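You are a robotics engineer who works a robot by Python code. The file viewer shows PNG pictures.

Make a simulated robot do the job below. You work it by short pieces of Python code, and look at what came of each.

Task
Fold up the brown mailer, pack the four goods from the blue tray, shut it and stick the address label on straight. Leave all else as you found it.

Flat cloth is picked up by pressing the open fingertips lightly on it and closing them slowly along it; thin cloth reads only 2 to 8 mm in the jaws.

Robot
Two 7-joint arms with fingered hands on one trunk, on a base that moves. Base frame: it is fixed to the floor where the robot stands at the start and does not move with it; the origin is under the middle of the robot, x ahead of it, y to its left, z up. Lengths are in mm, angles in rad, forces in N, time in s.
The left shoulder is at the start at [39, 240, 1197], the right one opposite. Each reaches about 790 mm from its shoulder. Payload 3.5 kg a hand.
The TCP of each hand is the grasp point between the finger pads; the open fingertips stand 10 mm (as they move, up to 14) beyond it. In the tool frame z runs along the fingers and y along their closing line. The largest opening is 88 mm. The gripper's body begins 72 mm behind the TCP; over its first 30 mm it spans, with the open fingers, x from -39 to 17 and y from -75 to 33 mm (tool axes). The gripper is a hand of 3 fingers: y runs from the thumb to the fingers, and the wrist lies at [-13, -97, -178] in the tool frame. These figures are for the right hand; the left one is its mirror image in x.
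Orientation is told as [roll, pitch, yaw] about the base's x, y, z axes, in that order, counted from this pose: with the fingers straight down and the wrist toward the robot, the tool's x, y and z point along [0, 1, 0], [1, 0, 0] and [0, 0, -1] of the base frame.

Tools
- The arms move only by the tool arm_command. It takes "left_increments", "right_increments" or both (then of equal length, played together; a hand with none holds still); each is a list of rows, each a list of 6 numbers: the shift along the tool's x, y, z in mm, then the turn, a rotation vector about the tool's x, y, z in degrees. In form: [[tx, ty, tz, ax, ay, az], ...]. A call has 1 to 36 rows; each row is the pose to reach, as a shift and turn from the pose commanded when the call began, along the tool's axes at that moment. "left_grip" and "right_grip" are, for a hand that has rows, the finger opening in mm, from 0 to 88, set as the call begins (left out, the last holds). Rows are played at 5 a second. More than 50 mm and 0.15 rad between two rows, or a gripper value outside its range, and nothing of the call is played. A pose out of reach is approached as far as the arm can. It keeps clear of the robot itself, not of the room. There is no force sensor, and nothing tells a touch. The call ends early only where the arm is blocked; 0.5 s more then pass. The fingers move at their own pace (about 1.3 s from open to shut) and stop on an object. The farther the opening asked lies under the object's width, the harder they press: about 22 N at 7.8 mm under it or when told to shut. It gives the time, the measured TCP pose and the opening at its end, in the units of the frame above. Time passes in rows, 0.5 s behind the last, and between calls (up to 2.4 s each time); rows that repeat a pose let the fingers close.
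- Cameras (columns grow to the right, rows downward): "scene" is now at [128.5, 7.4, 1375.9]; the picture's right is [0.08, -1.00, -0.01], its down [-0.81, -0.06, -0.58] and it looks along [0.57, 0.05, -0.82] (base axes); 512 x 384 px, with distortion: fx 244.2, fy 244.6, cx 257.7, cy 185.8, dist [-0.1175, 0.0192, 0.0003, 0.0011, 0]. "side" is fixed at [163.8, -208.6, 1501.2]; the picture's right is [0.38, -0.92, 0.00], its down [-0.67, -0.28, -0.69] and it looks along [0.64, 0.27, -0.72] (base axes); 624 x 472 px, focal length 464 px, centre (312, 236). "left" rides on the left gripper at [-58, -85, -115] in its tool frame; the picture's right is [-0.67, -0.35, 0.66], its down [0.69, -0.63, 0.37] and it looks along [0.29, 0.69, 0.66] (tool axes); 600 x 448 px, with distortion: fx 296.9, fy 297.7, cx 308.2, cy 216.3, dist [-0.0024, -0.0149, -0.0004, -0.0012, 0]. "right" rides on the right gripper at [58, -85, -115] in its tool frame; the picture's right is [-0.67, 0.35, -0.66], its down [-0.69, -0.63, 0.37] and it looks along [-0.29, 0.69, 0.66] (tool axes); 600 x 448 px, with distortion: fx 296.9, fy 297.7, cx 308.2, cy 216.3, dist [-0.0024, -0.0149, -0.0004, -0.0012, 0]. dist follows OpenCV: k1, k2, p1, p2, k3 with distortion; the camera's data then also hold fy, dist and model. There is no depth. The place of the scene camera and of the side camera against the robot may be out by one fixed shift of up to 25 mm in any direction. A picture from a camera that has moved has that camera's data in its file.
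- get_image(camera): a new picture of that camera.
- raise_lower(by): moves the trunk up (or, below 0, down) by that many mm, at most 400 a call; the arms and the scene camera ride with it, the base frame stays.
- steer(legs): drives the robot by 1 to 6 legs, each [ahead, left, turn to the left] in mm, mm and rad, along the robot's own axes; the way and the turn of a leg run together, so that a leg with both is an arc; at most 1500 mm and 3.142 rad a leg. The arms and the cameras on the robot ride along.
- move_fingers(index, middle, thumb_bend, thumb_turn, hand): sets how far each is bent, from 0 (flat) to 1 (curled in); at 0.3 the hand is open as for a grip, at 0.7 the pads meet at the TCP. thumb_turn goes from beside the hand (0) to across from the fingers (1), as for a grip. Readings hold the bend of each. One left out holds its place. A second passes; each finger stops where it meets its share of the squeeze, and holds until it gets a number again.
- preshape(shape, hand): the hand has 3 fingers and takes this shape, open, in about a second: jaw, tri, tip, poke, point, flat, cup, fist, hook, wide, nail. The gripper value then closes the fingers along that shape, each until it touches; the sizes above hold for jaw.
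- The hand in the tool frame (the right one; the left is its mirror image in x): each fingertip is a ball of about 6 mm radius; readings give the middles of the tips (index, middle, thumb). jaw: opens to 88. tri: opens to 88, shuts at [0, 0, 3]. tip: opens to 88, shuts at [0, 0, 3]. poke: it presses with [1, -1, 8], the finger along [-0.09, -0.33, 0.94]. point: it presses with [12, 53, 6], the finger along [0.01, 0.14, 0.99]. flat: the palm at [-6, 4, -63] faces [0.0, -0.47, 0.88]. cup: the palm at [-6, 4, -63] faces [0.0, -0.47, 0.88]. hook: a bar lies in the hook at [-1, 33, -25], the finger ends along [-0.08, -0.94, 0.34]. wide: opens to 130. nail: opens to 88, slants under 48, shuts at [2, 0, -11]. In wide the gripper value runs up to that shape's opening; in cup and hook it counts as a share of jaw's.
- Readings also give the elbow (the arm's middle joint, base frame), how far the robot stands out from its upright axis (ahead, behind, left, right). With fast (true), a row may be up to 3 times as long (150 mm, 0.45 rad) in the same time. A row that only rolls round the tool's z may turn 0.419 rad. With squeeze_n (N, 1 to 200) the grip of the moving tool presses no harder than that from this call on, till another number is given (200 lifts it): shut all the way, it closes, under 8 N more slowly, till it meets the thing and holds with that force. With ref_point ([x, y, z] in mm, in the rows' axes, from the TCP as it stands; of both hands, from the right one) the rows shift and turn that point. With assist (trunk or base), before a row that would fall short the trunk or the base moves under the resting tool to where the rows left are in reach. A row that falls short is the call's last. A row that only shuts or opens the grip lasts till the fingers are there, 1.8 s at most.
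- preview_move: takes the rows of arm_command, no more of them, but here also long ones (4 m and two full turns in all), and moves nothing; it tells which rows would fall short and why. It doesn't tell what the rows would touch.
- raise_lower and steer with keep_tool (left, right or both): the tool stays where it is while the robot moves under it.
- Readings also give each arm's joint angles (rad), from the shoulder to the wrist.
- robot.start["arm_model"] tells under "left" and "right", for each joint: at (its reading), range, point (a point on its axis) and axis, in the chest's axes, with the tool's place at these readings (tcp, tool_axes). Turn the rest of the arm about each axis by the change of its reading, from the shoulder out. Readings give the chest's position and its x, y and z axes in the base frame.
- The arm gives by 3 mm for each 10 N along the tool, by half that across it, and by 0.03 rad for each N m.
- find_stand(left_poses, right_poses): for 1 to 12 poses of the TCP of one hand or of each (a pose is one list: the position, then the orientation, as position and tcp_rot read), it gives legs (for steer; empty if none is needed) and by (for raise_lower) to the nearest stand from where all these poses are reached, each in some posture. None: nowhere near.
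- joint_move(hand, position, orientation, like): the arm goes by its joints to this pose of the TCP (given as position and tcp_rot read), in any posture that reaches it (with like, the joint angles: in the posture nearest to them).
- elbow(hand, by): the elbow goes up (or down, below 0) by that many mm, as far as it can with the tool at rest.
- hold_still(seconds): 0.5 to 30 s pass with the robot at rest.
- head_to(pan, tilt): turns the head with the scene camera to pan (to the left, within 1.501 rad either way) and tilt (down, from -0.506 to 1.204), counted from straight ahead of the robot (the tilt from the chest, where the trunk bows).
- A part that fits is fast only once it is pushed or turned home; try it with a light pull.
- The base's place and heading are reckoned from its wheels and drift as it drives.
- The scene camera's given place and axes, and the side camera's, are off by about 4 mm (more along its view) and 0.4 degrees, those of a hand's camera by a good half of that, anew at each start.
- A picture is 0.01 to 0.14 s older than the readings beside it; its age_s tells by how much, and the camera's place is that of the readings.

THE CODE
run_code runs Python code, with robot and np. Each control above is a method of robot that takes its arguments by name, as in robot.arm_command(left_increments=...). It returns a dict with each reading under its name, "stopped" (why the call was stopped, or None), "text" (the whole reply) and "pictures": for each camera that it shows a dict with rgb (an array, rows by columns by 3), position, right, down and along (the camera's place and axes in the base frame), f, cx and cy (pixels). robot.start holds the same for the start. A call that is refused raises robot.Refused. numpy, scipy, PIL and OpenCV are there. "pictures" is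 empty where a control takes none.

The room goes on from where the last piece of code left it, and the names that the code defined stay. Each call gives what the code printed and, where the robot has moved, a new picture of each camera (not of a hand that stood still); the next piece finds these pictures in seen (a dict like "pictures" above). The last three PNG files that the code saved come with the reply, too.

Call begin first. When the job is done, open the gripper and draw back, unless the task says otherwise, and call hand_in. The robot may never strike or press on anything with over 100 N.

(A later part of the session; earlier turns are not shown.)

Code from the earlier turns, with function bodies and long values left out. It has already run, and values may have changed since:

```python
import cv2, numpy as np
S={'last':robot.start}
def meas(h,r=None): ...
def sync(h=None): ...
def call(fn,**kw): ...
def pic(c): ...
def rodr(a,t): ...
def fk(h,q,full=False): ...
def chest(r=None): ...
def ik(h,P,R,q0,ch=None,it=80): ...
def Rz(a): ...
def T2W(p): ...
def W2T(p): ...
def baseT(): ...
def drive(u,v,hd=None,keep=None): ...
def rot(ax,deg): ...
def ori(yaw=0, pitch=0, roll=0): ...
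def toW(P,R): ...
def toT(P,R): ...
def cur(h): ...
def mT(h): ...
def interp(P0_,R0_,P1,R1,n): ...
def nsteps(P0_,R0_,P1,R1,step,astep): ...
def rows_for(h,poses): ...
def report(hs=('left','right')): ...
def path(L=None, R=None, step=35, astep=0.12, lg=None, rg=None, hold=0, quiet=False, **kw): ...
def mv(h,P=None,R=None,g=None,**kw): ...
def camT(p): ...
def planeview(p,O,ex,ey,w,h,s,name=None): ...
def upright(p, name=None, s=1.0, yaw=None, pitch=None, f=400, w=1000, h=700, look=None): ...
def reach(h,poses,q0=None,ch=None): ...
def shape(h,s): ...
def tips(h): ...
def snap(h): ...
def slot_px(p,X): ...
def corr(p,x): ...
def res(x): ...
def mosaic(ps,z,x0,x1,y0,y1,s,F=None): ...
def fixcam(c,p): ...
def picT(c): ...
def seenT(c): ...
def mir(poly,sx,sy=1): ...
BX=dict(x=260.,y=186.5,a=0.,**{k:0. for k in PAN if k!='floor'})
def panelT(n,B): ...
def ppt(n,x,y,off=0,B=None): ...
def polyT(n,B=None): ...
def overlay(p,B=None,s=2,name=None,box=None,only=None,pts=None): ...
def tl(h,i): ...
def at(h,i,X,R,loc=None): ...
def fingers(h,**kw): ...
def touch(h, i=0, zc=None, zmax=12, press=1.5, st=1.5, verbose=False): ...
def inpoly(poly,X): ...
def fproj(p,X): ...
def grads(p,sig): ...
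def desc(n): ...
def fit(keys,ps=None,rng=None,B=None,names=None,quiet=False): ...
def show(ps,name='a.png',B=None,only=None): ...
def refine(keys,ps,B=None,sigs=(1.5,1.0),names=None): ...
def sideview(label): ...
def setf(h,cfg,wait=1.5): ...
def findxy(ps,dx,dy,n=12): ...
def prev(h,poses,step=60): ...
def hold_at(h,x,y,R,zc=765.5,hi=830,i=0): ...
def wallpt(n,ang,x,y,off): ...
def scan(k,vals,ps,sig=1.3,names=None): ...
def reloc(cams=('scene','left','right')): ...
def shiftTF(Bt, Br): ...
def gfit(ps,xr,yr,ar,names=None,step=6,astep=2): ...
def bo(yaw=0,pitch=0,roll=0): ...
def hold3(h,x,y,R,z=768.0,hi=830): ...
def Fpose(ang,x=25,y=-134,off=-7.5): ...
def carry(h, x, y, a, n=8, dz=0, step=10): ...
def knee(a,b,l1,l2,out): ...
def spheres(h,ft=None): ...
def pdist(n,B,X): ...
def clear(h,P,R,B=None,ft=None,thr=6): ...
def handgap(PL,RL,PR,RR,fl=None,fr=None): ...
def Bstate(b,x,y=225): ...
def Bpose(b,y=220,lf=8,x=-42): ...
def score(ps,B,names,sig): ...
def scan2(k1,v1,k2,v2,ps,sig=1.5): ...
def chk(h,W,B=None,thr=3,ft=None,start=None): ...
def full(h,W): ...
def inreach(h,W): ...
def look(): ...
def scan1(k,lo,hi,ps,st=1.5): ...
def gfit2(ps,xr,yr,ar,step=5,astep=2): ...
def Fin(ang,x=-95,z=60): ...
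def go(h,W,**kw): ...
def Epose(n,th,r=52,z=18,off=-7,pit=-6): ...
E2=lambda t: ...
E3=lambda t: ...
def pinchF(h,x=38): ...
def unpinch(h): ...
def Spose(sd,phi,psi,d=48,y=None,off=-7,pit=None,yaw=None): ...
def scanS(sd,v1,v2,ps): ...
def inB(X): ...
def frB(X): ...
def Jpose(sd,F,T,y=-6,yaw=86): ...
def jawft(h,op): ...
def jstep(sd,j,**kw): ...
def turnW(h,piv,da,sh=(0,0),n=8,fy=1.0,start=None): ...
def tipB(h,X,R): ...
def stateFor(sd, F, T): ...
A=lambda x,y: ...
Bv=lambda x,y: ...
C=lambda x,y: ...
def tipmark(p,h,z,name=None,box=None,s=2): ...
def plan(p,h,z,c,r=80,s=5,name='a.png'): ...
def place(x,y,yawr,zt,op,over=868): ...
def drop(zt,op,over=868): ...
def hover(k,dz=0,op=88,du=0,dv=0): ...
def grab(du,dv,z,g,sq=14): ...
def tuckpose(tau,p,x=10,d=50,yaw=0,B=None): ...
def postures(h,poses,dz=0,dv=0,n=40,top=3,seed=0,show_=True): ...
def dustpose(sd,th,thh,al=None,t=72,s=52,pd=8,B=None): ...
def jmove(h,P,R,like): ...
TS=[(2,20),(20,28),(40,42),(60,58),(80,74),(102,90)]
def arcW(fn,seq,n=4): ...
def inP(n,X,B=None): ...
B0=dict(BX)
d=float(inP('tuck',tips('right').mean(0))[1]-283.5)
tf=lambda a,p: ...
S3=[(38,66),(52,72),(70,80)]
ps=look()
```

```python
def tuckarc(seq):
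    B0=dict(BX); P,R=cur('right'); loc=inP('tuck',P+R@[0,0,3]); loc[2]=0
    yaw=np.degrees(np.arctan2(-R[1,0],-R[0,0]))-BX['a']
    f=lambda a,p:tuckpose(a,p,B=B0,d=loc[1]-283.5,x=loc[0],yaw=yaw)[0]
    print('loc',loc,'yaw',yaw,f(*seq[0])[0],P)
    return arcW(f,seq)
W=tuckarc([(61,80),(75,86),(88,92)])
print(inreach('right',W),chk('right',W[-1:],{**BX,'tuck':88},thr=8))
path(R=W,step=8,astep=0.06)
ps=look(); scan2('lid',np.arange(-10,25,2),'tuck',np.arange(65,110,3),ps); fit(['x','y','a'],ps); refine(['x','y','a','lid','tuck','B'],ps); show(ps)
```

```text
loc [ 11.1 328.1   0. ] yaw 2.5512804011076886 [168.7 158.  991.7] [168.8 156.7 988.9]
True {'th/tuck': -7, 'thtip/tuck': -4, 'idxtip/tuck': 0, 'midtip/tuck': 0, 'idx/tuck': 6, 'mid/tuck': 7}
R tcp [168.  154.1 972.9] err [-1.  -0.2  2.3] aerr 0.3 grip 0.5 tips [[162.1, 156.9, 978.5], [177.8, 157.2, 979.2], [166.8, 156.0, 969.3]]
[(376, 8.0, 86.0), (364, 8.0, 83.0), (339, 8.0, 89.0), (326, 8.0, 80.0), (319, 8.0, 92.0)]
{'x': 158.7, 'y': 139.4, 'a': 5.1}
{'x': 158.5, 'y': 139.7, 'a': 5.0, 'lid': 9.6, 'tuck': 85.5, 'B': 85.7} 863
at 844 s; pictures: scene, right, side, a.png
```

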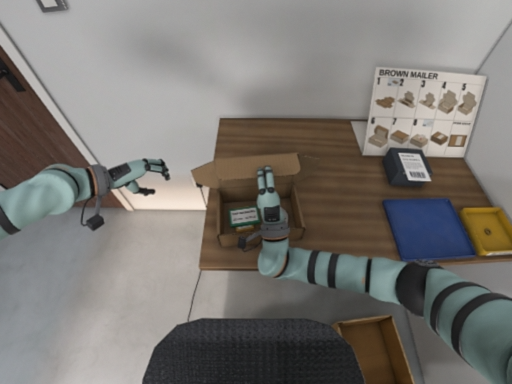

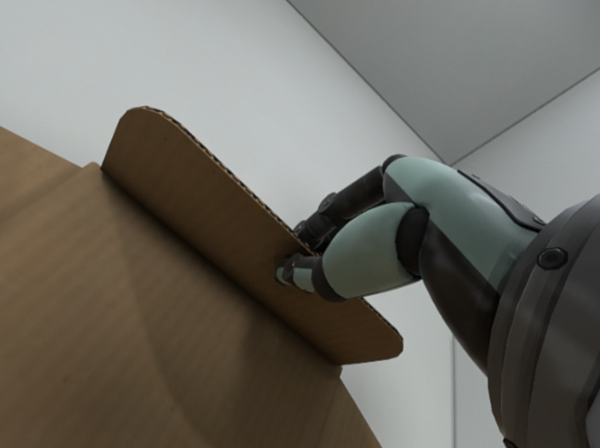

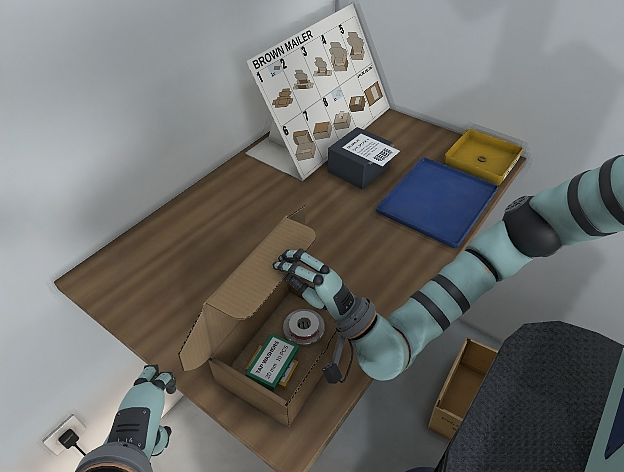

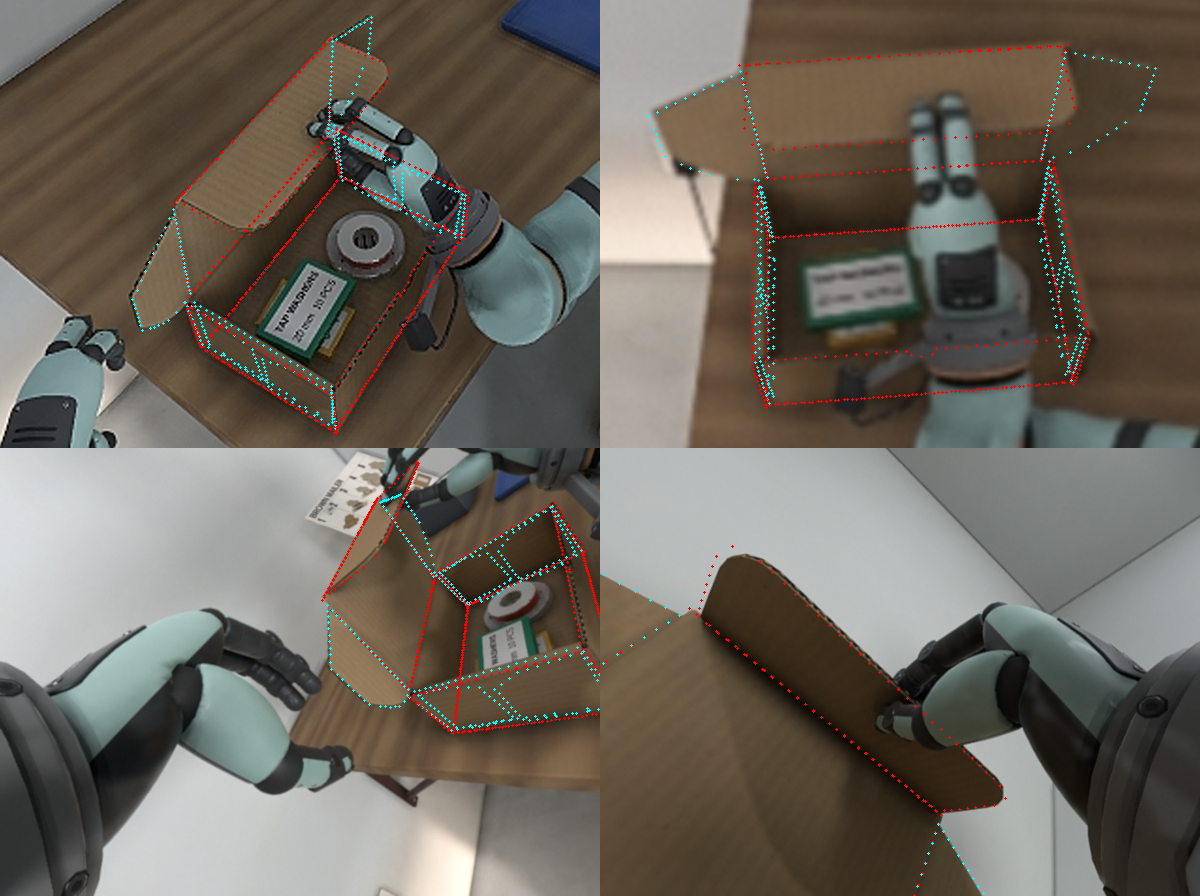

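```python
W=tuckarc([(87,92),(104,96)])
print(inreach('right',W),chk('right',W[-1:],{**BX,'tuck':104},thr=15))
path(R=W,step=6,astep=0.06,hold=2)
ps=look(); scan2('lid',np.arange(-10,25,2),'tuck',np.arange(85,115,3),ps); refine(['x','y','a','lid','tuck','B'],ps)
W=tuckarc([(BX['tuck'],96),(78,86)])
path(R=W,step=6,astep=0.06)
mv('right',g=30,hold=5,quiet=True)
P,R=cur('right'); path(R=[(P-R@[0,0,45],R)],step=10,quiet=True)
ps=look(); scan2('lid',np.arange(-10,25,2),'tuck',np.arange(50,100,3),ps); refine(['x','y','a','lid','tuck','B'],ps); show(ps)
```

```text
loc [ 11.7 330.6   0. ] yaw 1.8310330585112284 [169.  154.4 971.4] [169.  154.4 970.6]
True {'idx/tuck': 4, 'idxtip/tuck': -2, 'mid/tuck': 8, 'midtip/tuck': -1, 'th/tuck': -6, 'thtip/tuck': -4, 'cam/F': 12}
R tcp [167.3 156.3 959.7] err [-1.4 -0.6  2.2] aerr 0.4 grip 0.0 tips [[161.9, 156.1, 965.1], [178.5, 158.7, 965.5], [167.0, 159.8, 954.5]]
[(356, 8.0, 103.0), (345, 8.0, 100.0), (338, 10.0, 97.0), (337, 10.0, 100.0), (336, 8.0, 106.0)]
{'x': 159.2, 'y': 139.7, 'a': 4.6, 'lid': 8.5, 'tuck': 103.3, 'B': 85.9} 850
loc [ 10.8 332.3   0. ] yaw 2.2791959329879736 [168.8 156.7 958.5] [168.8 157.  957.5]
R tcp [169.3 154.6 980.5] err [ 0.4 -0.1  0.2] aerr 0.5 grip 0.0 tips [[164.6, 156.0, 984.1], [177.5, 158.2, 985.0], [169.0, 157.1, 974.8]]
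[(358, 0.0, 68.0), (347, 0.0, 65.0), (307, 0.0, 71.0), (301, 2.0, 62.0), (300, 2.0, 65.0)]
{'x': 159.3, 'y': 140.5, 'a': 5.0, 'lid': 3.1, 'tuck': 64.2, 'B': 84.6} 872
at 850 s; pictures: scene, right, side, a.png
```

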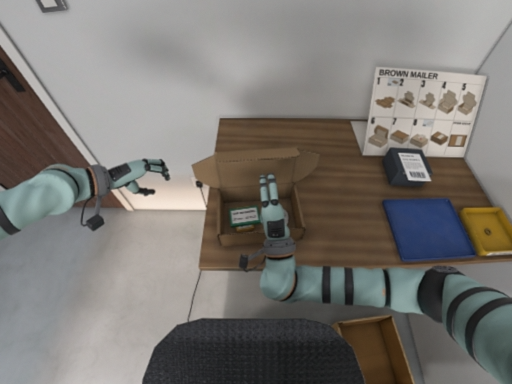

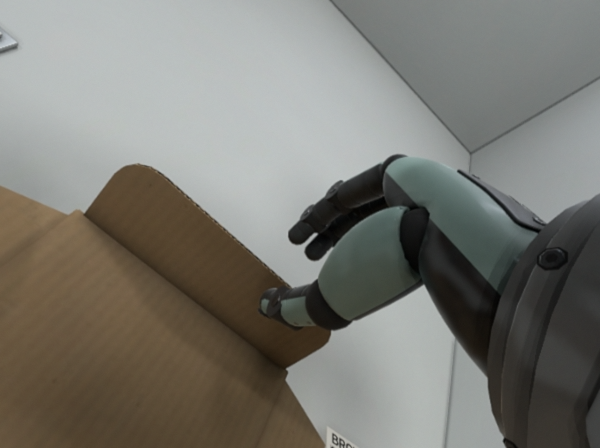

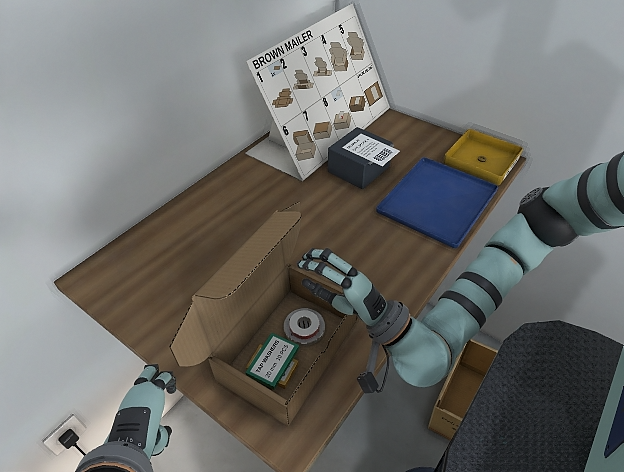

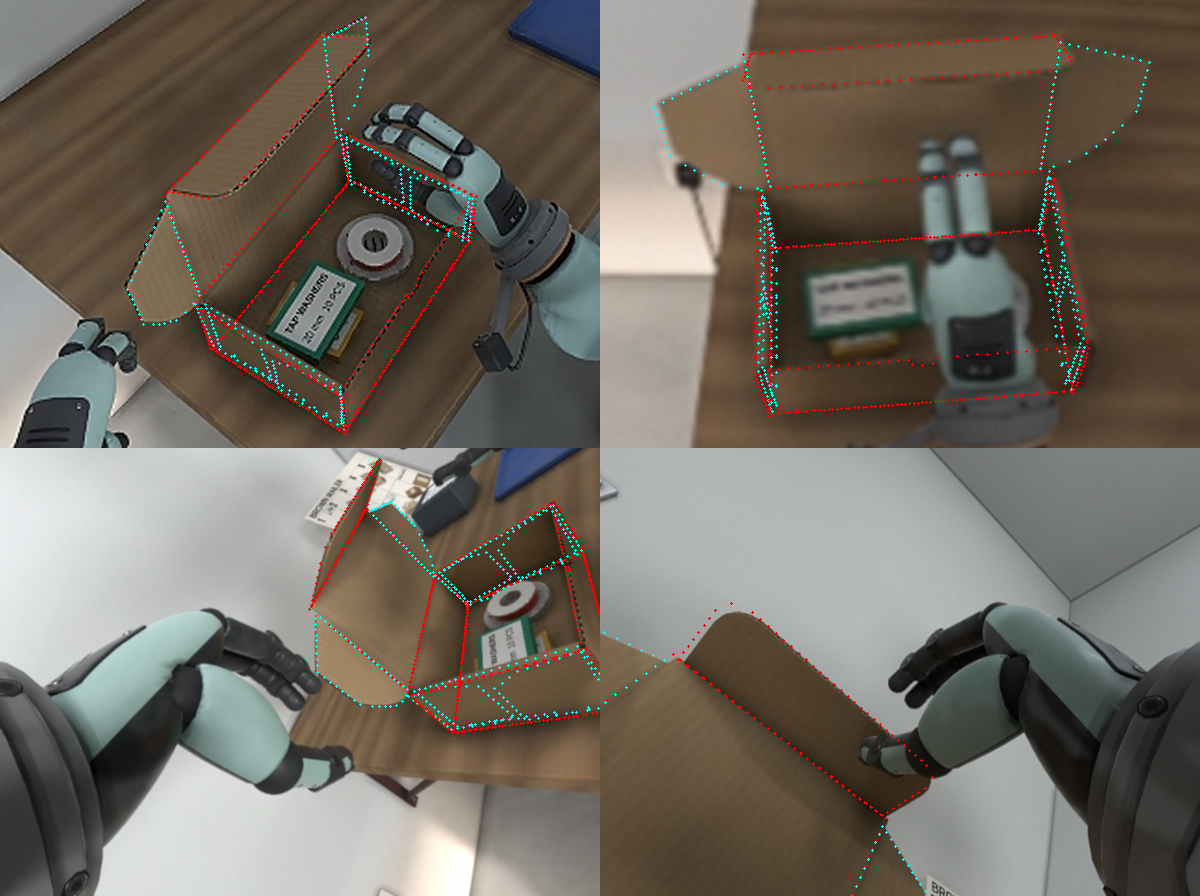

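```python
refine(['dL','dR'],ps)
al0=BX['lid']+BX['B']-90; print(al0)
DS=[(None,22,al0,18),(18,48,al0,18),(40,64,al0,18),(60,70,al0,18),(80,74,al0,18),(97,76,al0,18),(97,76,20,12),(97,76,42,5)]
def dp(sd,th,thh,al,pd,t=78,s=46,B=None):
    B=B or BX
    return dustpose(sd,B['d'+sd] if th is None else th,thh,al,t=t,s=s,pd=pd,B=B)
for d_ in DS:
    qL,BL=dp('L',*d_); qR,BR=dp('R',*d_); Bq={**BR,'dL':BL['dL']}
    c=clear('right',*qR,Bq,ft=jawft('right',0),thr=12)
    print(d_,{k:v for k,v in c.items() if 'tip/d' not in k},handgap(*qL,*qR,jawft('left',0),jawft('right',0)))
oR=postures('right',[dp('R',*d_)[0] for d_ in DS],n=20,top=4); oL=postures('left',[dp('L',*d_)[0] for d_ in DS],n=20,top=4)
print(S['last']['right_joint angles'],S['last']['left_joint angles'])
```

```text
{'dL': 13.4, 'dR': 0.6} 874
-2.2962040817365335
(None, 22, -2.2962040817365335, 18) {'idx/dR': -2, 'mid/dR': -1, 'th/dR': 4} (280, 'thtip', 'thtip')
(18, 48, -2.2962040817365335, 18) {'idx/dR': -4, 'mid/dR': -3, 'th/dR': 6} (252, 'cam', 'cam')
(40, 64, -2.2962040817365335, 18) {'idx/dR': -2, 'mid/dR': -1, 'th/dR': 5} (160, 'wrist', 'wrist')
(60, 70, -2.2962040817365335, 18) {'idx/dR': 1, 'mid/dR': 3, 'th/dR': 2} (93, 'wrist', 'wrist')
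(80, 74, -2.2962040817365335, 18) {'idx/dR': 4, 'mid/dR': 6, 'th/dR': -2} (36, 'wrist', 'wrist')
(97, 76, -2.2962040817365335, 18) {'idx/dR': 6, 'mid/dR': 9, 'th/dR': -6} (-5, 'wrist', 'wrist')
(97, 76, 20, 12) {'idx/dR': 6, 'mid/dR': 9, 'th/dR': -6} (-3, 'wrist', 'wrist')
(97, 76, 42, 5) {'idx/dR': 6, 'mid/dR': 9, 'th/dR': -8, 'mid/SR': 10, 'mid/TR': 10, 'midtip/TR': 10, 'mid/IR': 11, 'midtip/IR': 10} (-3, 'wrist', 'wrist')
right dz 0 dv 0 found 4
   0.65 [0.43, 0.72, -0.71, 1.45, 1.92, -0.07, 0.3] -> [0.42, 0.37, -1.26, 1.47, 1.53, 1.83, -0.31] [ 566. -155. 1039.] [ 466. -165.  981.]
   0.59 [1.14, 0.91, -1.92, 1.46, -1.04, -0.79, -1.88] -> [0.59, 0.41, -1.48, 1.47, -0.15, -2.05, -2.07] [ 565.  -42. 1180.] [ 468. -123. 1005.]
   0.27 [1.36, 0.79, -2.3, 1.45, 1.77, 1.05, 0.91] -> [1.15, 0.22, -2.25, 1.46, 2.16, 2.52, 0.0] [ 526.   -9. 1213.] [ 383.  -16. 1101.]
   0.08 [1.45, 0.7, -2.49, 1.45, -0.67, -1.19, -1.54] -> [0.84, 0.39, -1.82, 1.47, 0.35, -2.34, -1.67] [ 498.    6. 1225.] [ 448.  -67. 1045.]
left dz 0 dv 0 found 4
   0.59 [0.51, 0.88, -1.05, 1.69, 2.17, 0.5, -0.04] -> [0.35, 0.18, -1.16, 1.36, 1.36, 1.98, -0.45] [-293. -154. 1071.] [-111. -190.  963.]
   0.59 [1.07, 0.94, -1.86, 1.7, -0.63, -0.99, -2.22] -> [0.52, 0.24, -1.38, 1.37, -0.09, -2.24, -2.03] [-277.  -61. 1169.] [-120. -145.  984.]
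   0.12 [1.32, 0.83, -2.23, 1.69, 1.99, 1.23, 0.53] -> [1.16, 0.07, -2.24, 1.36, 2.21, 2.75, -0.15] [-237.  -20. 1208.] [ -38.  -28. 1094.]
   0.04 [1.49, 0.66, -2.52, 1.68, -0.28, -1.43, -1.67] -> [0.79, 0.24, -1.74, 1.37, 0.6, -2.61, -1.51] [-186.    7. 1232.] [-107.  -83. 1025.]
[0.557, 0.414, -1.415, 1.62, -1.059, -1.817, 2.515] [0.4, 1.255, -0.719, 1.969, 1.614, -0.347, -0.33]
at 850 s; pictures: none, as the robot has not moved
```

```python
DS=[(None,24,al0,16),(18,46,al0,16),(40,62,al0,16),(60,67,al0,16),(80,69,al0,16),(95,69,al0,16),(95,69,22,11),(95,69,48,6)]
TT,SS=88,49
for d_ in DS:
    qL,BL=dp('L',*d_,t=TT,s=SS); qR,BR=dp('R',*d_,t=TT,s=SS); Bq={**BR,'dL':BL['dL']}
    c=clear('right',*qR,Bq,ft=jawft('right',0),thr=12)
    print(d_,{k:v for k,v in c.items() if 'tip/d' not in k},handgap(*qL,*qR,jawft('left',0),jawft('right',0)))
def back(q,d): return (q[0]-q[1]@[0,0,d],q[1])
preR=back(dp('R',*DS[0],t=TT,s=SS)[0],55); preL=back(dp('L',*DS[0],t=TT,s=SS)[0],55)
print(preR[0],preL[0])
P,R=cur('right')
WRa=[(np.array([260,70,1000.]),bo(10,70,20)),(np.array([340,130,970.]),preR[1]),preR]
WLa=[(np.array([-50,130,960.]),preL[1]),preL]
print(chk('right',WRa,thr=15),chk('left',WLa,thr=15))
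print(inreach('right',WRa+[dp('R',*d_,t=TT,s=SS)[0] for d_ in DS]),inreach('left',WLa+[dp('L',*d_,t=TT,s=SS)[0] for d_ in DS]))
_=reach('right',WRa+[dp('R',*d_,t=TT,s=SS)[0] for d_ in DS[::2]]); _=reach('left',WLa+[dp('L',*d_,t=TT,s=SS)[0] for d_ in DS[::2]])
```

```text
(None, 24, -2.2962040817365335, 16) {'idx/dR': -3, 'mid/dR': -1, 'th/dR': 5} (286, 'thtip', 'thtip')
(18, 46, -2.2962040817365335, 16) {'idx/dR': -4, 'mid/dR': -2, 'th/dR': 5} (271, 'cam', 'cam')
(40, 62, -2.2962040817365335, 16) {'idx/dR': -2, 'mid/dR': 0, 'th/dR': 4} (178, 'cam', 'cam')
(60, 67, -2.2962040817365335, 16) {'idx/dR': 1, 'mid/dR': 3, 'th/dR': 1} (118, 'wrist', 'wrist')
(80, 69, -2.2962040817365335, 16) {'idx/dR': 5, 'mid/dR': 7, 'th/dR': -3} (72, 'wrist', 'wrist')
(95, 69, -2.2962040817365335, 16) {'idx/dR': 6, 'mid/dR': 10, 'th/dR': -6} (47, 'wrist', 'wrist')
(95, 69, 22, 11) {'idx/dR': 6, 'mid/dR': 9, 'th/dR': -8} (48, 'wrist', 'wrist')
(95, 69, 48, 6) {'mid/eFR': 12, 'idx/dR': 6, 'mid/dR': 9, 'th/dR': -8, 'mid/SR': 6, 'midtip/SR': 7, 'mid/TR': 6, 'midtip/TR': 5, 'mid/IR': 8, 'midtip/IR': 5} (49, 'wrist', 'wrist')
[355.8 216.2 938.8] [-45.2 170.  939.2]
{} {}
right 20 right hand would fall short: row 20 (row 20: joint 7 at its end (1 is at the shoulder); short by 40.0 mm and 0.07 rad; another posture of the arm reaches the last pose; with assist the robot looks for a place from which the rows are in reach)
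left 19 left hand would fall short: row 18, 19 (row 18: the arm would meet the other arm; short by 12.0 mm and 0.017 rad; another posture of the arm reaches the last pose; with assist the robot looks for a place from which the rows are in reach)
False False
right [ 260.   70. 1000.] err (np.float64(0.2), np.float64(0.0)) q [0.44, 0.83, -1.37, 2.13, -0.89, -1.63, 2.69] elbow [ 585.6 -171.2 1046.7]
right [340. 130. 970.] err (np.float64(0.1), np.float64(0.0)) q [0.15, 1.05, -0.65, 1.97, -0.59, -0.18, 2.98] elbow [ 642.  -237.4 1085.7]
right [355.8 216.2 938.8] err (np.float64(0.1), np.float64(0.0)) q [0.34, 0.86, -0.64, 1.56, -0.68, 0.08, 2.91] elbow [ 602.1 -183.6 1057. ]
right [305.8 233.4 923.7] err (np.float64(0.1), np.float64(0.0)) q [0.43, 0.75, -0.72, 1.49, -0.69, -0.0, 2.92] elbow [ 571.5 -156.7 1042.3]
right [296.  200.1 924.9] err (0, 0) q [0.2, 0.42, -0.66, 1.77, -0.53, -1.02, 2.98] elbow [ 496.1 -217.6  973. ]
right [268.2 180.7 925.6] err (np.float64(0.1), np.float64(0.0)) q [0.14, 0.23, -0.65, 1.77, -0.65, -1.16, 2.98] elbow [ 443.1 -238.2  954.2]
right [258.5 146.1 898.8] err (0, 0) q [-0.12, -0.06, -0.44, 1.7, -1.23, -0.72, 2.98] elbow [ 363.1 -317.9  947.7]
left [-50. 130. 960.] err (np.float64(0.1), np.float64(0.0)) q [0.29, 1.14, -0.92, 2.02, 2.12, 0.58, -0.01] elbow [-348.3 -219.7 1110.5]
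left [-45.2 170.  939.2] err (0, 0) q [0.36, 1.02, -0.92, 1.84, 2.12, 0.48, 0.04] elbow [-327.5 -196.1 1088.5]
left [  1.  195.7 924.1] err (np.float64(0.2), np.float64(0.0)) q [0.47, 0.88, -1.0, 1.72, 2.17, 0.54, -0.06] elbow [-294.2 -162.1 1066.5]
left [ 14.3 175.3 924.9] err (np.float64(0.2), np.float64(0.0)) q [0.38, 0.51, -0.98, 1.8, 1.87, 1.58, -0.67] elbow [-205.9 -176.   993.6]
left [ 45.  161.  925.6] err (0, 0) q [0.36, 0.33, -0.98, 1.74, 1.68, 1.78, -0.8] elbow [-156.5 -180.4  974.3]
left [ 60.7 128.7 898.8] err (np.float64(0.1), np.float64(0.0)) q [0.3, 0.29, -1.06, 1.65, 1.51, 1.79, -0.63] elbow [-145.2 -202.3  964.2]
at 850 s; pictures: scene, side
```

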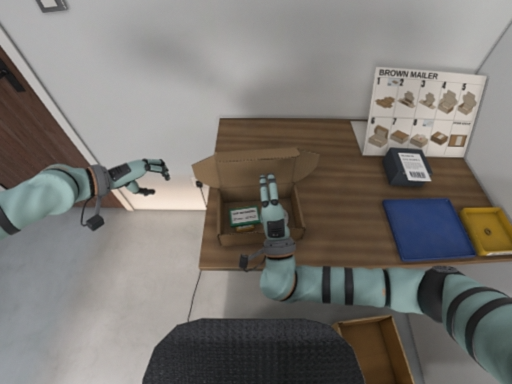

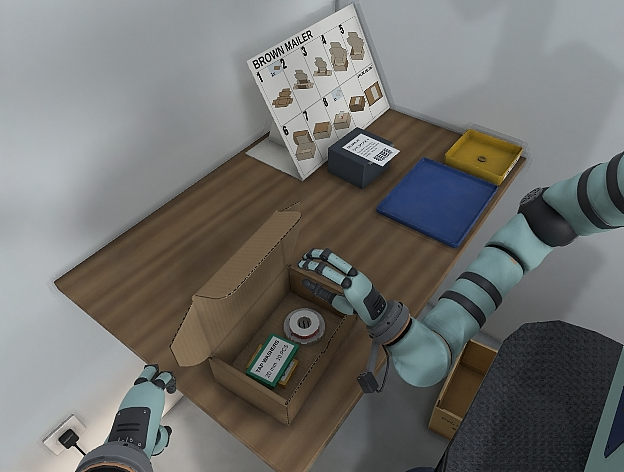

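```python
go('right',[(np.array([260,70,1010.]),bo(10,70,20)),(np.array([440,110,1040.]),bo(0,40,50))],quiet=True)
tgt=(np.array([450,170,1020.]),preR[1])
q,ep,ea=ik('right',*toW(*tgt),[0.43,0.72,-0.71,1.45,1.92,-0.07,0.3]); print(np.round(q,2),ep,ea)
jmove('right',*tgt,q)
go('right',[preR],quiet=True); go('left',WLa,quiet=True)
def prev2(WL,WR):
    sq={}
    for h,W in (('left',WL),('right',WR)): sq[h]=rows_for(h,W)
    print(robot.preview_move(left_increments=sq['left'],right_increments=sq['right'])['text'].split('\nleft_pos')[0][:700])
prev2([dp('L',*d_,t=TT,s=SS)[0] for d_ in DS],[dp('R',*d_,t=TT,s=SS)[0] for d_ in DS])
ps=look(); refine(['x','y','a'],ps); refine(['B','lid','tuck','dL','dR'],ps); show(ps)
```

```text
[ 0.1  1.1 -0.2  1.8  2.1 -0.3  0.4] 0.11363299806549373 0.016999439341290647
R tcp [ 450.5  169.6 1019.7] err [ 0.5 -0.4 -0.3] aerr 0.2 grip 27.8 tips [[452.6, 190.5, 1022.9], [456.8, 189.2, 1010.3], [440.6, 149.7, 1019.0]]
[0.056, 1.065, -0.234, 1.799, 2.122, -0.314, 0.426] [ 653.5 -253.9 1094.9]
left hand would fall short: row 7, 8 (row 7: the arm would meet the robot's body; short by 25.0 mm and 0.052 rad; another posture of the arm reaches the last pose; with assist the robot looks for a place from which the rows are in reach)
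left fingertips at the last pose, as now bent (base frame): [[417.0, 5.0, 865.0], [417.0, 3.0, 850.0], [457.0, -20.0, 859.0]]
right fingertips at the last pose, as now bent (base frame): [[653.0, -30.0, 862.0], [654.0, -32.0, 848.0], [612.0, -41.0, 857.0]]
{'x': 161.4, 'y': 141.3, 'a': 5.4} 635
{'B': 84.8, 'lid': 2.8, 'tuck': 64.5, 'dL': 11.1, 'dR': 0.4} 647
at 862 s; pictures: scene, right, left, side, a.png
```

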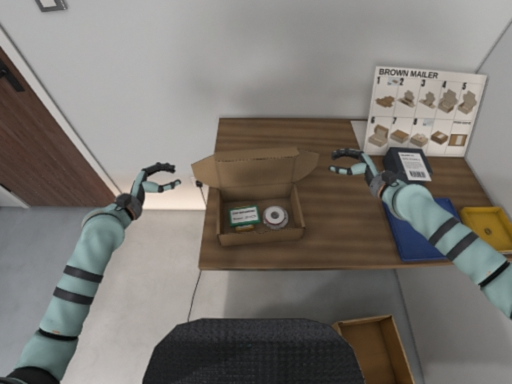

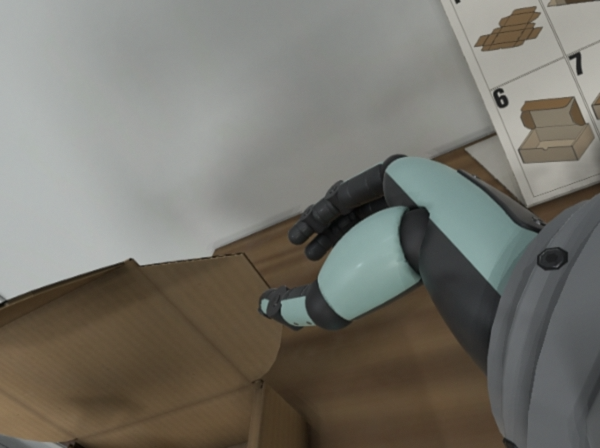

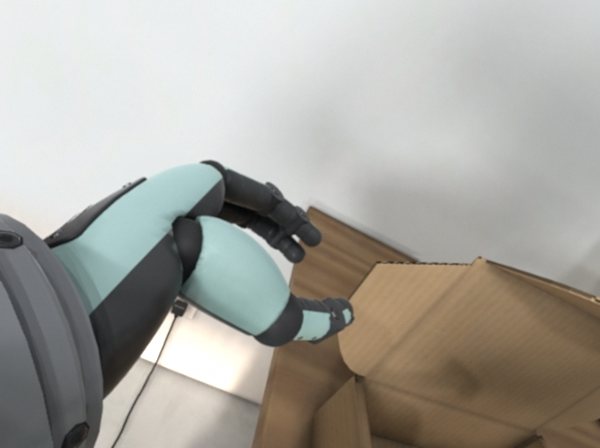

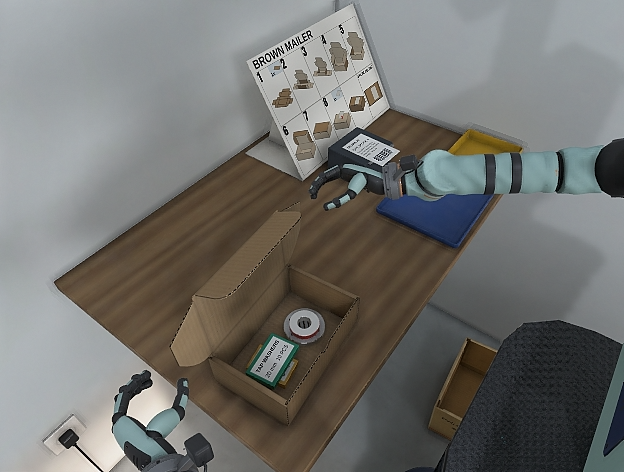

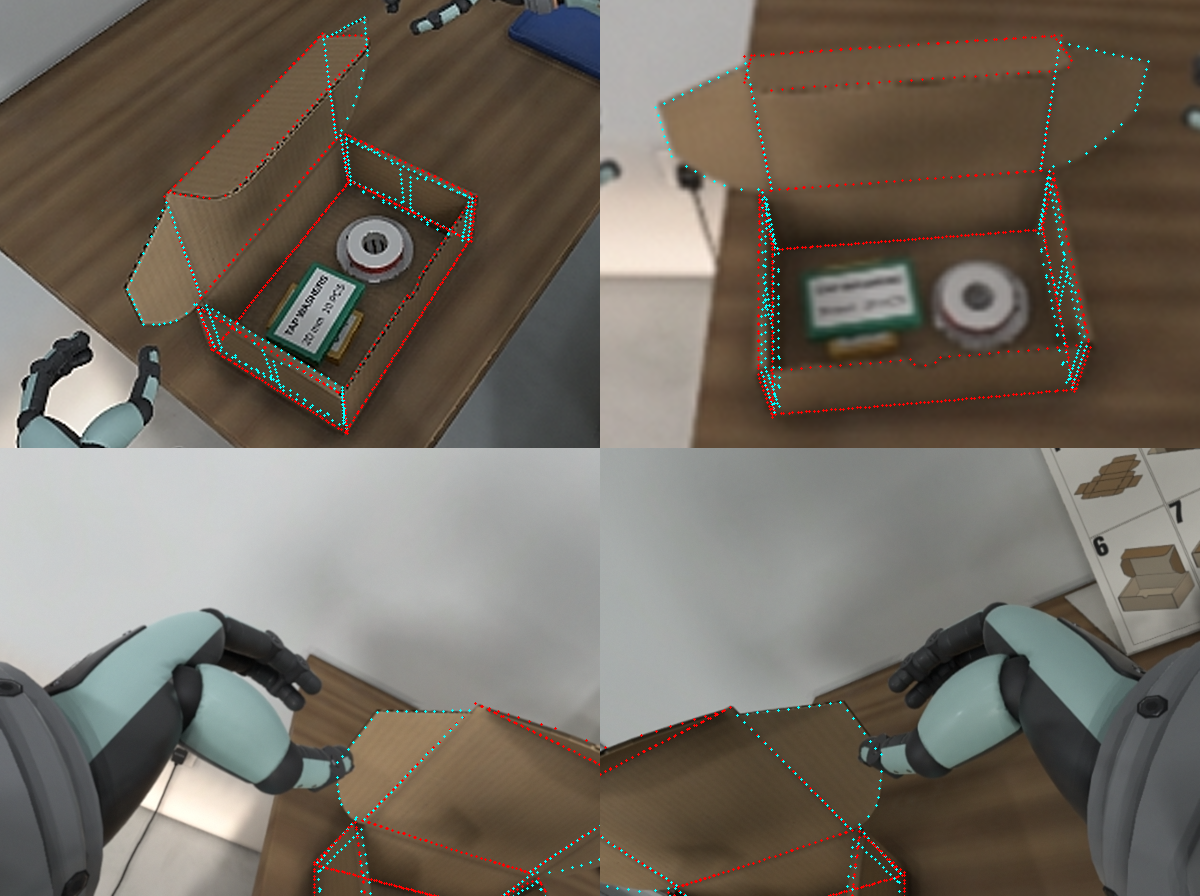

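```python
print(W2T(S['last']['left_elbow']),W2T(S['last']['right_elbow']))
call('elbow',hand='left',by=90); call('elbow',hand='right',by=50)
print(W2T(S['last']['left_elbow']),W2T(S['last']['right_elbow']),S['last']['left_joint angles'],S['last']['right_joint angles'])
al0=BX['lid']+BX['B']-90
DS=[(None,24,al0,16),(18,46,al0,16),(40,62,al0,16),(60,67,al0,16),(80,69,al0,16),(95,69,al0,16),(95,69,22,11),(95,69,48,6)]
prev2([dp('L',*d_,t=TT,s=SS)[0] for d_ in DS],[dp('R',*d_,t=TT,s=SS)[0] for d_ in DS])
report()
```

```text
[-196.5 -286.   966.5] [ 597.7 -189.4 1046.8]
[-309.8 -229.9 1057.4] [ 603.9 -184.6 1057.7] [0.192, 0.908, -0.665, 1.848, -0.56, -0.33, 2.976] [0.34, 0.871, -0.648, 1.58, 2.55, -0.058, -0.243]
left hand would fall short: row 7, 8 (row 7: the arm would meet the robot's body; short by 26.0 mm and 0.052 rad; another posture of the arm reaches the last pose; with assist the robot looks for a place from which the rows are in reach)
left fingertips at the last pose, as now bent (base frame): [[420.0, 4.0, 864.0], [419.0, 3.0, 850.0], [460.0, -20.0, 858.0]]
right fingertips at the last pose, as now bent (base frame): [[656.0, -29.0, 862.0], [656.0, -32.0, 849.0], [614.0, -40.0, 857.0]]
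L tcp [-46.5 168.  940.8] err [-1.3 -2.   1.6] aerr 0.5 grip 35.8 tips [[-53.4, 189.9, 945.1], [-57.5, 187.6, 931.5], [-33.6, 148.6, 939.7]]
R tcp [355.9 215.9 940.4] err [ 0.1 -0.3  1.6] aerr 0.2 grip 27.8 tips [[358.0, 236.8, 943.6], [362.2, 235.5, 931.0], [346.0, 196.0, 939.7]]
at 865 s; pictures: scene, side
```

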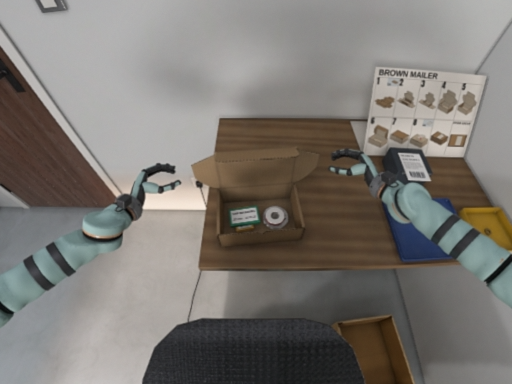

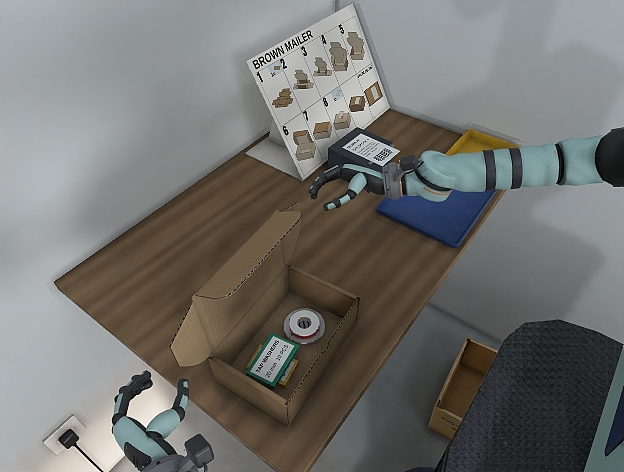

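```python
tgt=(np.array([-150,150,1010.]),preL[1])
go('left',[tgt],quiet=True)
q,ep,ea=ik('left',*toW(*tgt),[0.36,1.02,-0.92,1.84,2.12,0.48,0.04]); print(np.round(q,2),ep,ea)
jmove('left',*tgt,q)
preR=back(dp('R',*DS[0],t=TT,s=SS)[0],55); preL=back(dp('L',*DS[0],t=TT,s=SS)[0],55)
go('left',[preL],quiet=True)
print(S['last']['left_joint angles'])
prev2([dp('L',*d_,t=TT,s=SS)[0] for d_ in DS],[dp('R',*d_,t=TT,s=SS)[0] for d_ in DS])
```

```text
[ 0.1  1.3 -0.6  1.9  2.   0.2  0.5] 0.005531175777210064 0.0033798852500214337
L tcp [-150.9  149.5 1010.8] err [-0.9 -0.5  0.8] aerr 0.3 grip 35.8 tips [[-157.6, 171.5, 1015.1], [-161.7, 169.2, 1001.5], [-138.2, 130.0, 1009.7]]
[0.089, 1.312, -0.545, 1.946, 1.934, 0.222, 0.518] [-370.1 -256.  1155.6]
[0.374, 1.035, -0.946, 1.847, 2.096, 0.513, 0.063]
every row is in reach
left fingertips at the last pose, as now bent (base frame): [[422.0, 5.0, 864.0], [421.0, 4.0, 849.0], [462.0, -19.0, 858.0]]
right fingertips at the last pose, as now bent (base frame): [[656.0, -29.0, 862.0], [656.0, -32.0, 849.0], [614.0, -40.0, 857.0]]
at 871 s; pictures: scene, left, side
```

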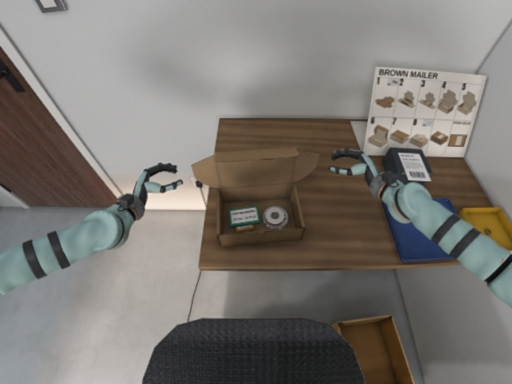

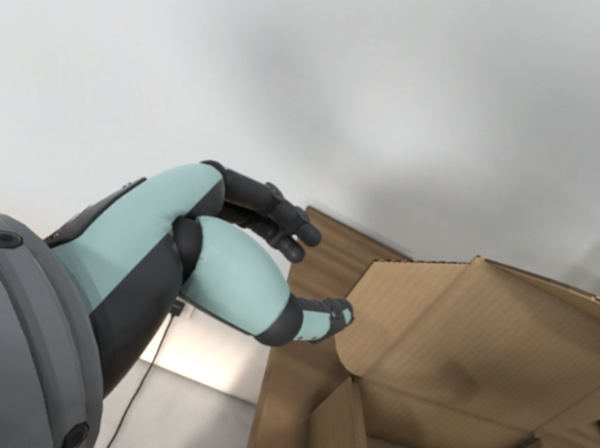

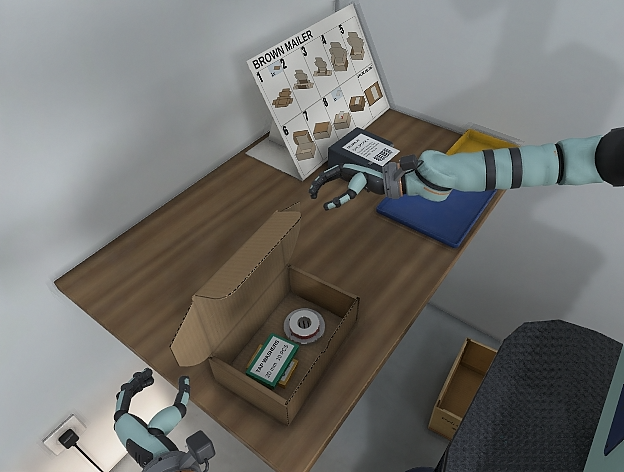

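```python
ps=look(); refine(['x','y','a'],ps); refine(['B','lid','dL','dR'],ps)
al0=BX['lid']+BX['B']-90
DS=[(None,24,al0,16),(18,46,al0,16),(40,62,al0,16),(60,67,al0,16),(80,69,al0,16),(95,69,al0,16),(95,69,22,11),(95,69,48,6)]
qL=dp('L',None,32,al0,16,t=TT,s=SS)[0]; qR=dp('R',*DS[0],t=TT,s=SS)[0]
path(L=[back(qL,40),qL],R=[back(qR,40),qR],lg=30,rg=30,step=10,hold=2)
ps=look(); show(ps)
for h,sd in (('left','L'),('right','R')): print(inP('d'+sd,tips(h))-[(-1 if sd=='L' else 1)*102.5,144.5,0])
```

```text
{'x': 161.5, 'y': 141.1, 'a': 5.4} 636
{'B': 85.0, 'lid': 2.5, 'dL': 11.4, 'dR': 0.4} 637
L tcp [  3.5 196.  924. ] err [ 0.9 -0.5 -0.1] aerr 0.1 grip 31.0 tips [[-4.9, 214.5, 928.5], [-8.9, 212.4, 914.3], [18.6, 178.9, 923.6]]
R tcp [306.2 235.3 923.7] err [-1.2  0.1  0. ] aerr 0.1 grip 27.8 tips [[308.1, 256.1, 926.9], [312.3, 254.9, 914.3], [296.5, 215.2, 923.0]]
[[-53.7  94.  -18.2]
 [-57.9  79.8 -18. ]
 [-41.5  87.4  22.4]]
[[ 54.2  92.9 -19.5]
 [ 58.2  80.2 -18.5]
 [ 39.1  87.3  20. ]]
at 873 s; pictures: scene, right, left, side, a.png
```

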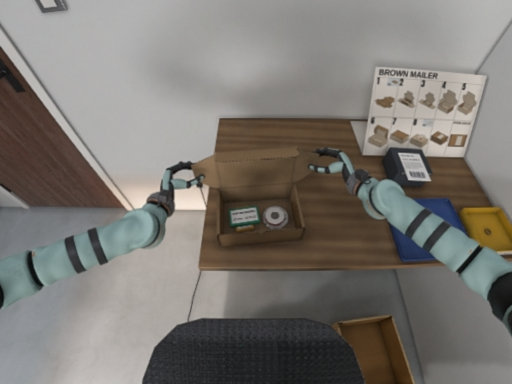

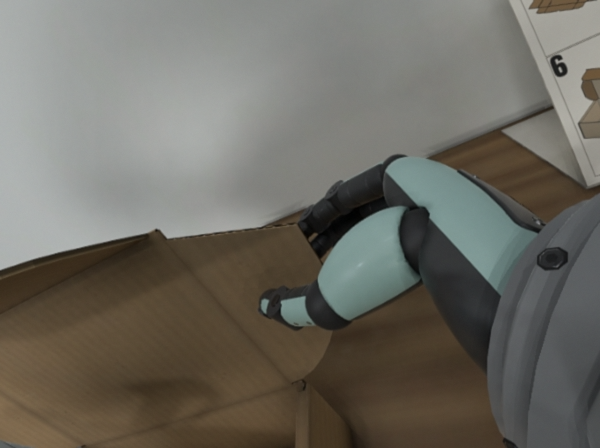

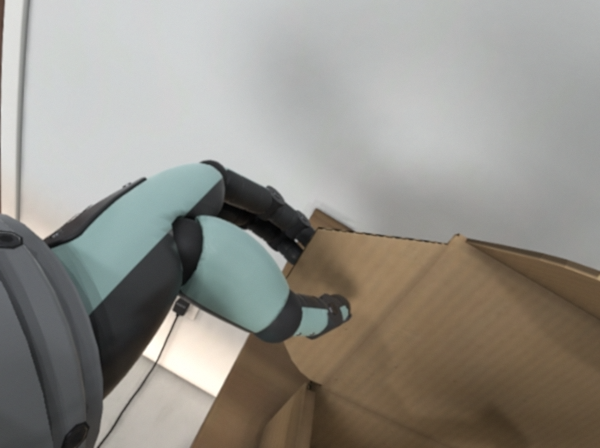

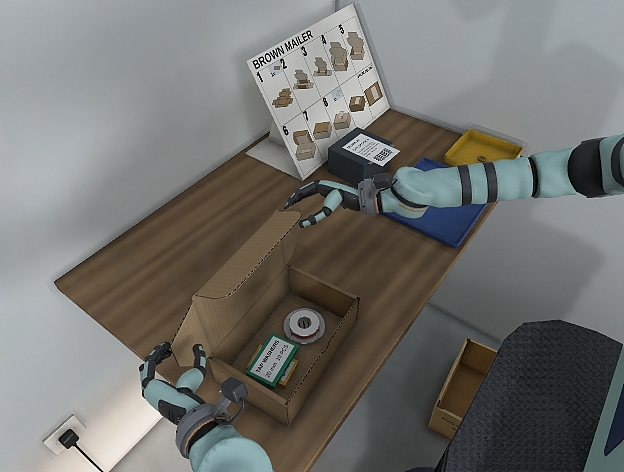

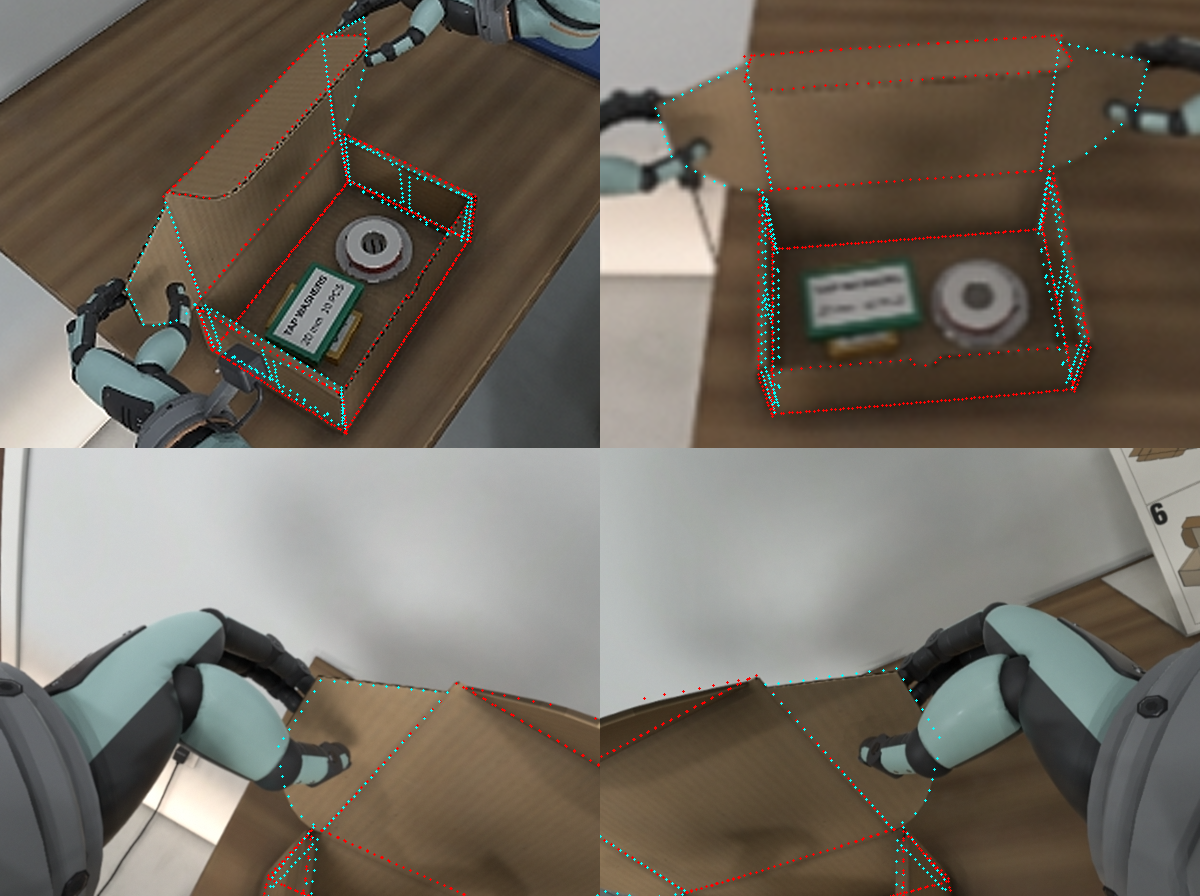

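```python
B0=dict(BX)
path(L=[(None,None)],R=[(None,None)],lg=0,rg=0,hold=7,squeeze_n=200)
fL=lambda *a:dp('L',*a,t=TT,s=SS,B=B0)[0]; fR=lambda *a:dp('R',*a,t=TT,s=SS,B=B0)[0]
path(L=arcW(fL,[(11.4,32,al0,16),(22,48,al0,16),(42,63,al0,16)]),R=arcW(fR,[(0.4,24,al0,16),(20,48,al0,16),(42,63,al0,16)]),step=8,astep=0.06,hold=1)
ps=look(); scan1('dL',0,70,ps); scan1('dR',0,70,ps); refine(['x','y','a','lid','B','dL','dR'],ps); show(ps)
```

```text
L tcp [  3.9 196.  923.8] err [ 1.3 -0.5 -0.3] aerr 0.2 grip 0.0 tips [[5.6, 202.7, 928.4], [1.2, 201.0, 916.7], [8.7, 192.6, 923.9]]
R tcp [306.  235.  923.9] err [-1.4 -0.1  0.2] aerr 0.2 grip 0.0 tips [[301.6, 239.5, 927.8], [307.8, 240.5, 912.4], [301.1, 230.3, 922.9]]
L tcp [ 18.2 173.  925.3] err [ 0.6 -0.7  0.2] aerr 0.4 grip 0.0 tips [[16.2, 179.7, 929.8], [12.9, 175.6, 915.2], [24.1, 172.6, 925.4]]
R tcp [296.8 199.9 924.3] err [ 0.  -0.3 -0.8] aerr 0.5 grip 0.0 tips [[296.5, 205.1, 928.8], [301.1, 203.4, 915.1], [290.5, 198.4, 923.8]]
dL [(39.0, 38), (63.0, 14), (69.0, 12)]
dR [(40.5, 32), (4.5, 11)]
{'x': 158.7, 'y': 143.0, 'a': 5.1, 'lid': 3.1, 'B': 85.4, 'dL': 41.7, 'dR': 43.1} 509
at 880 s; pictures: scene, right, left, side, a.png
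```

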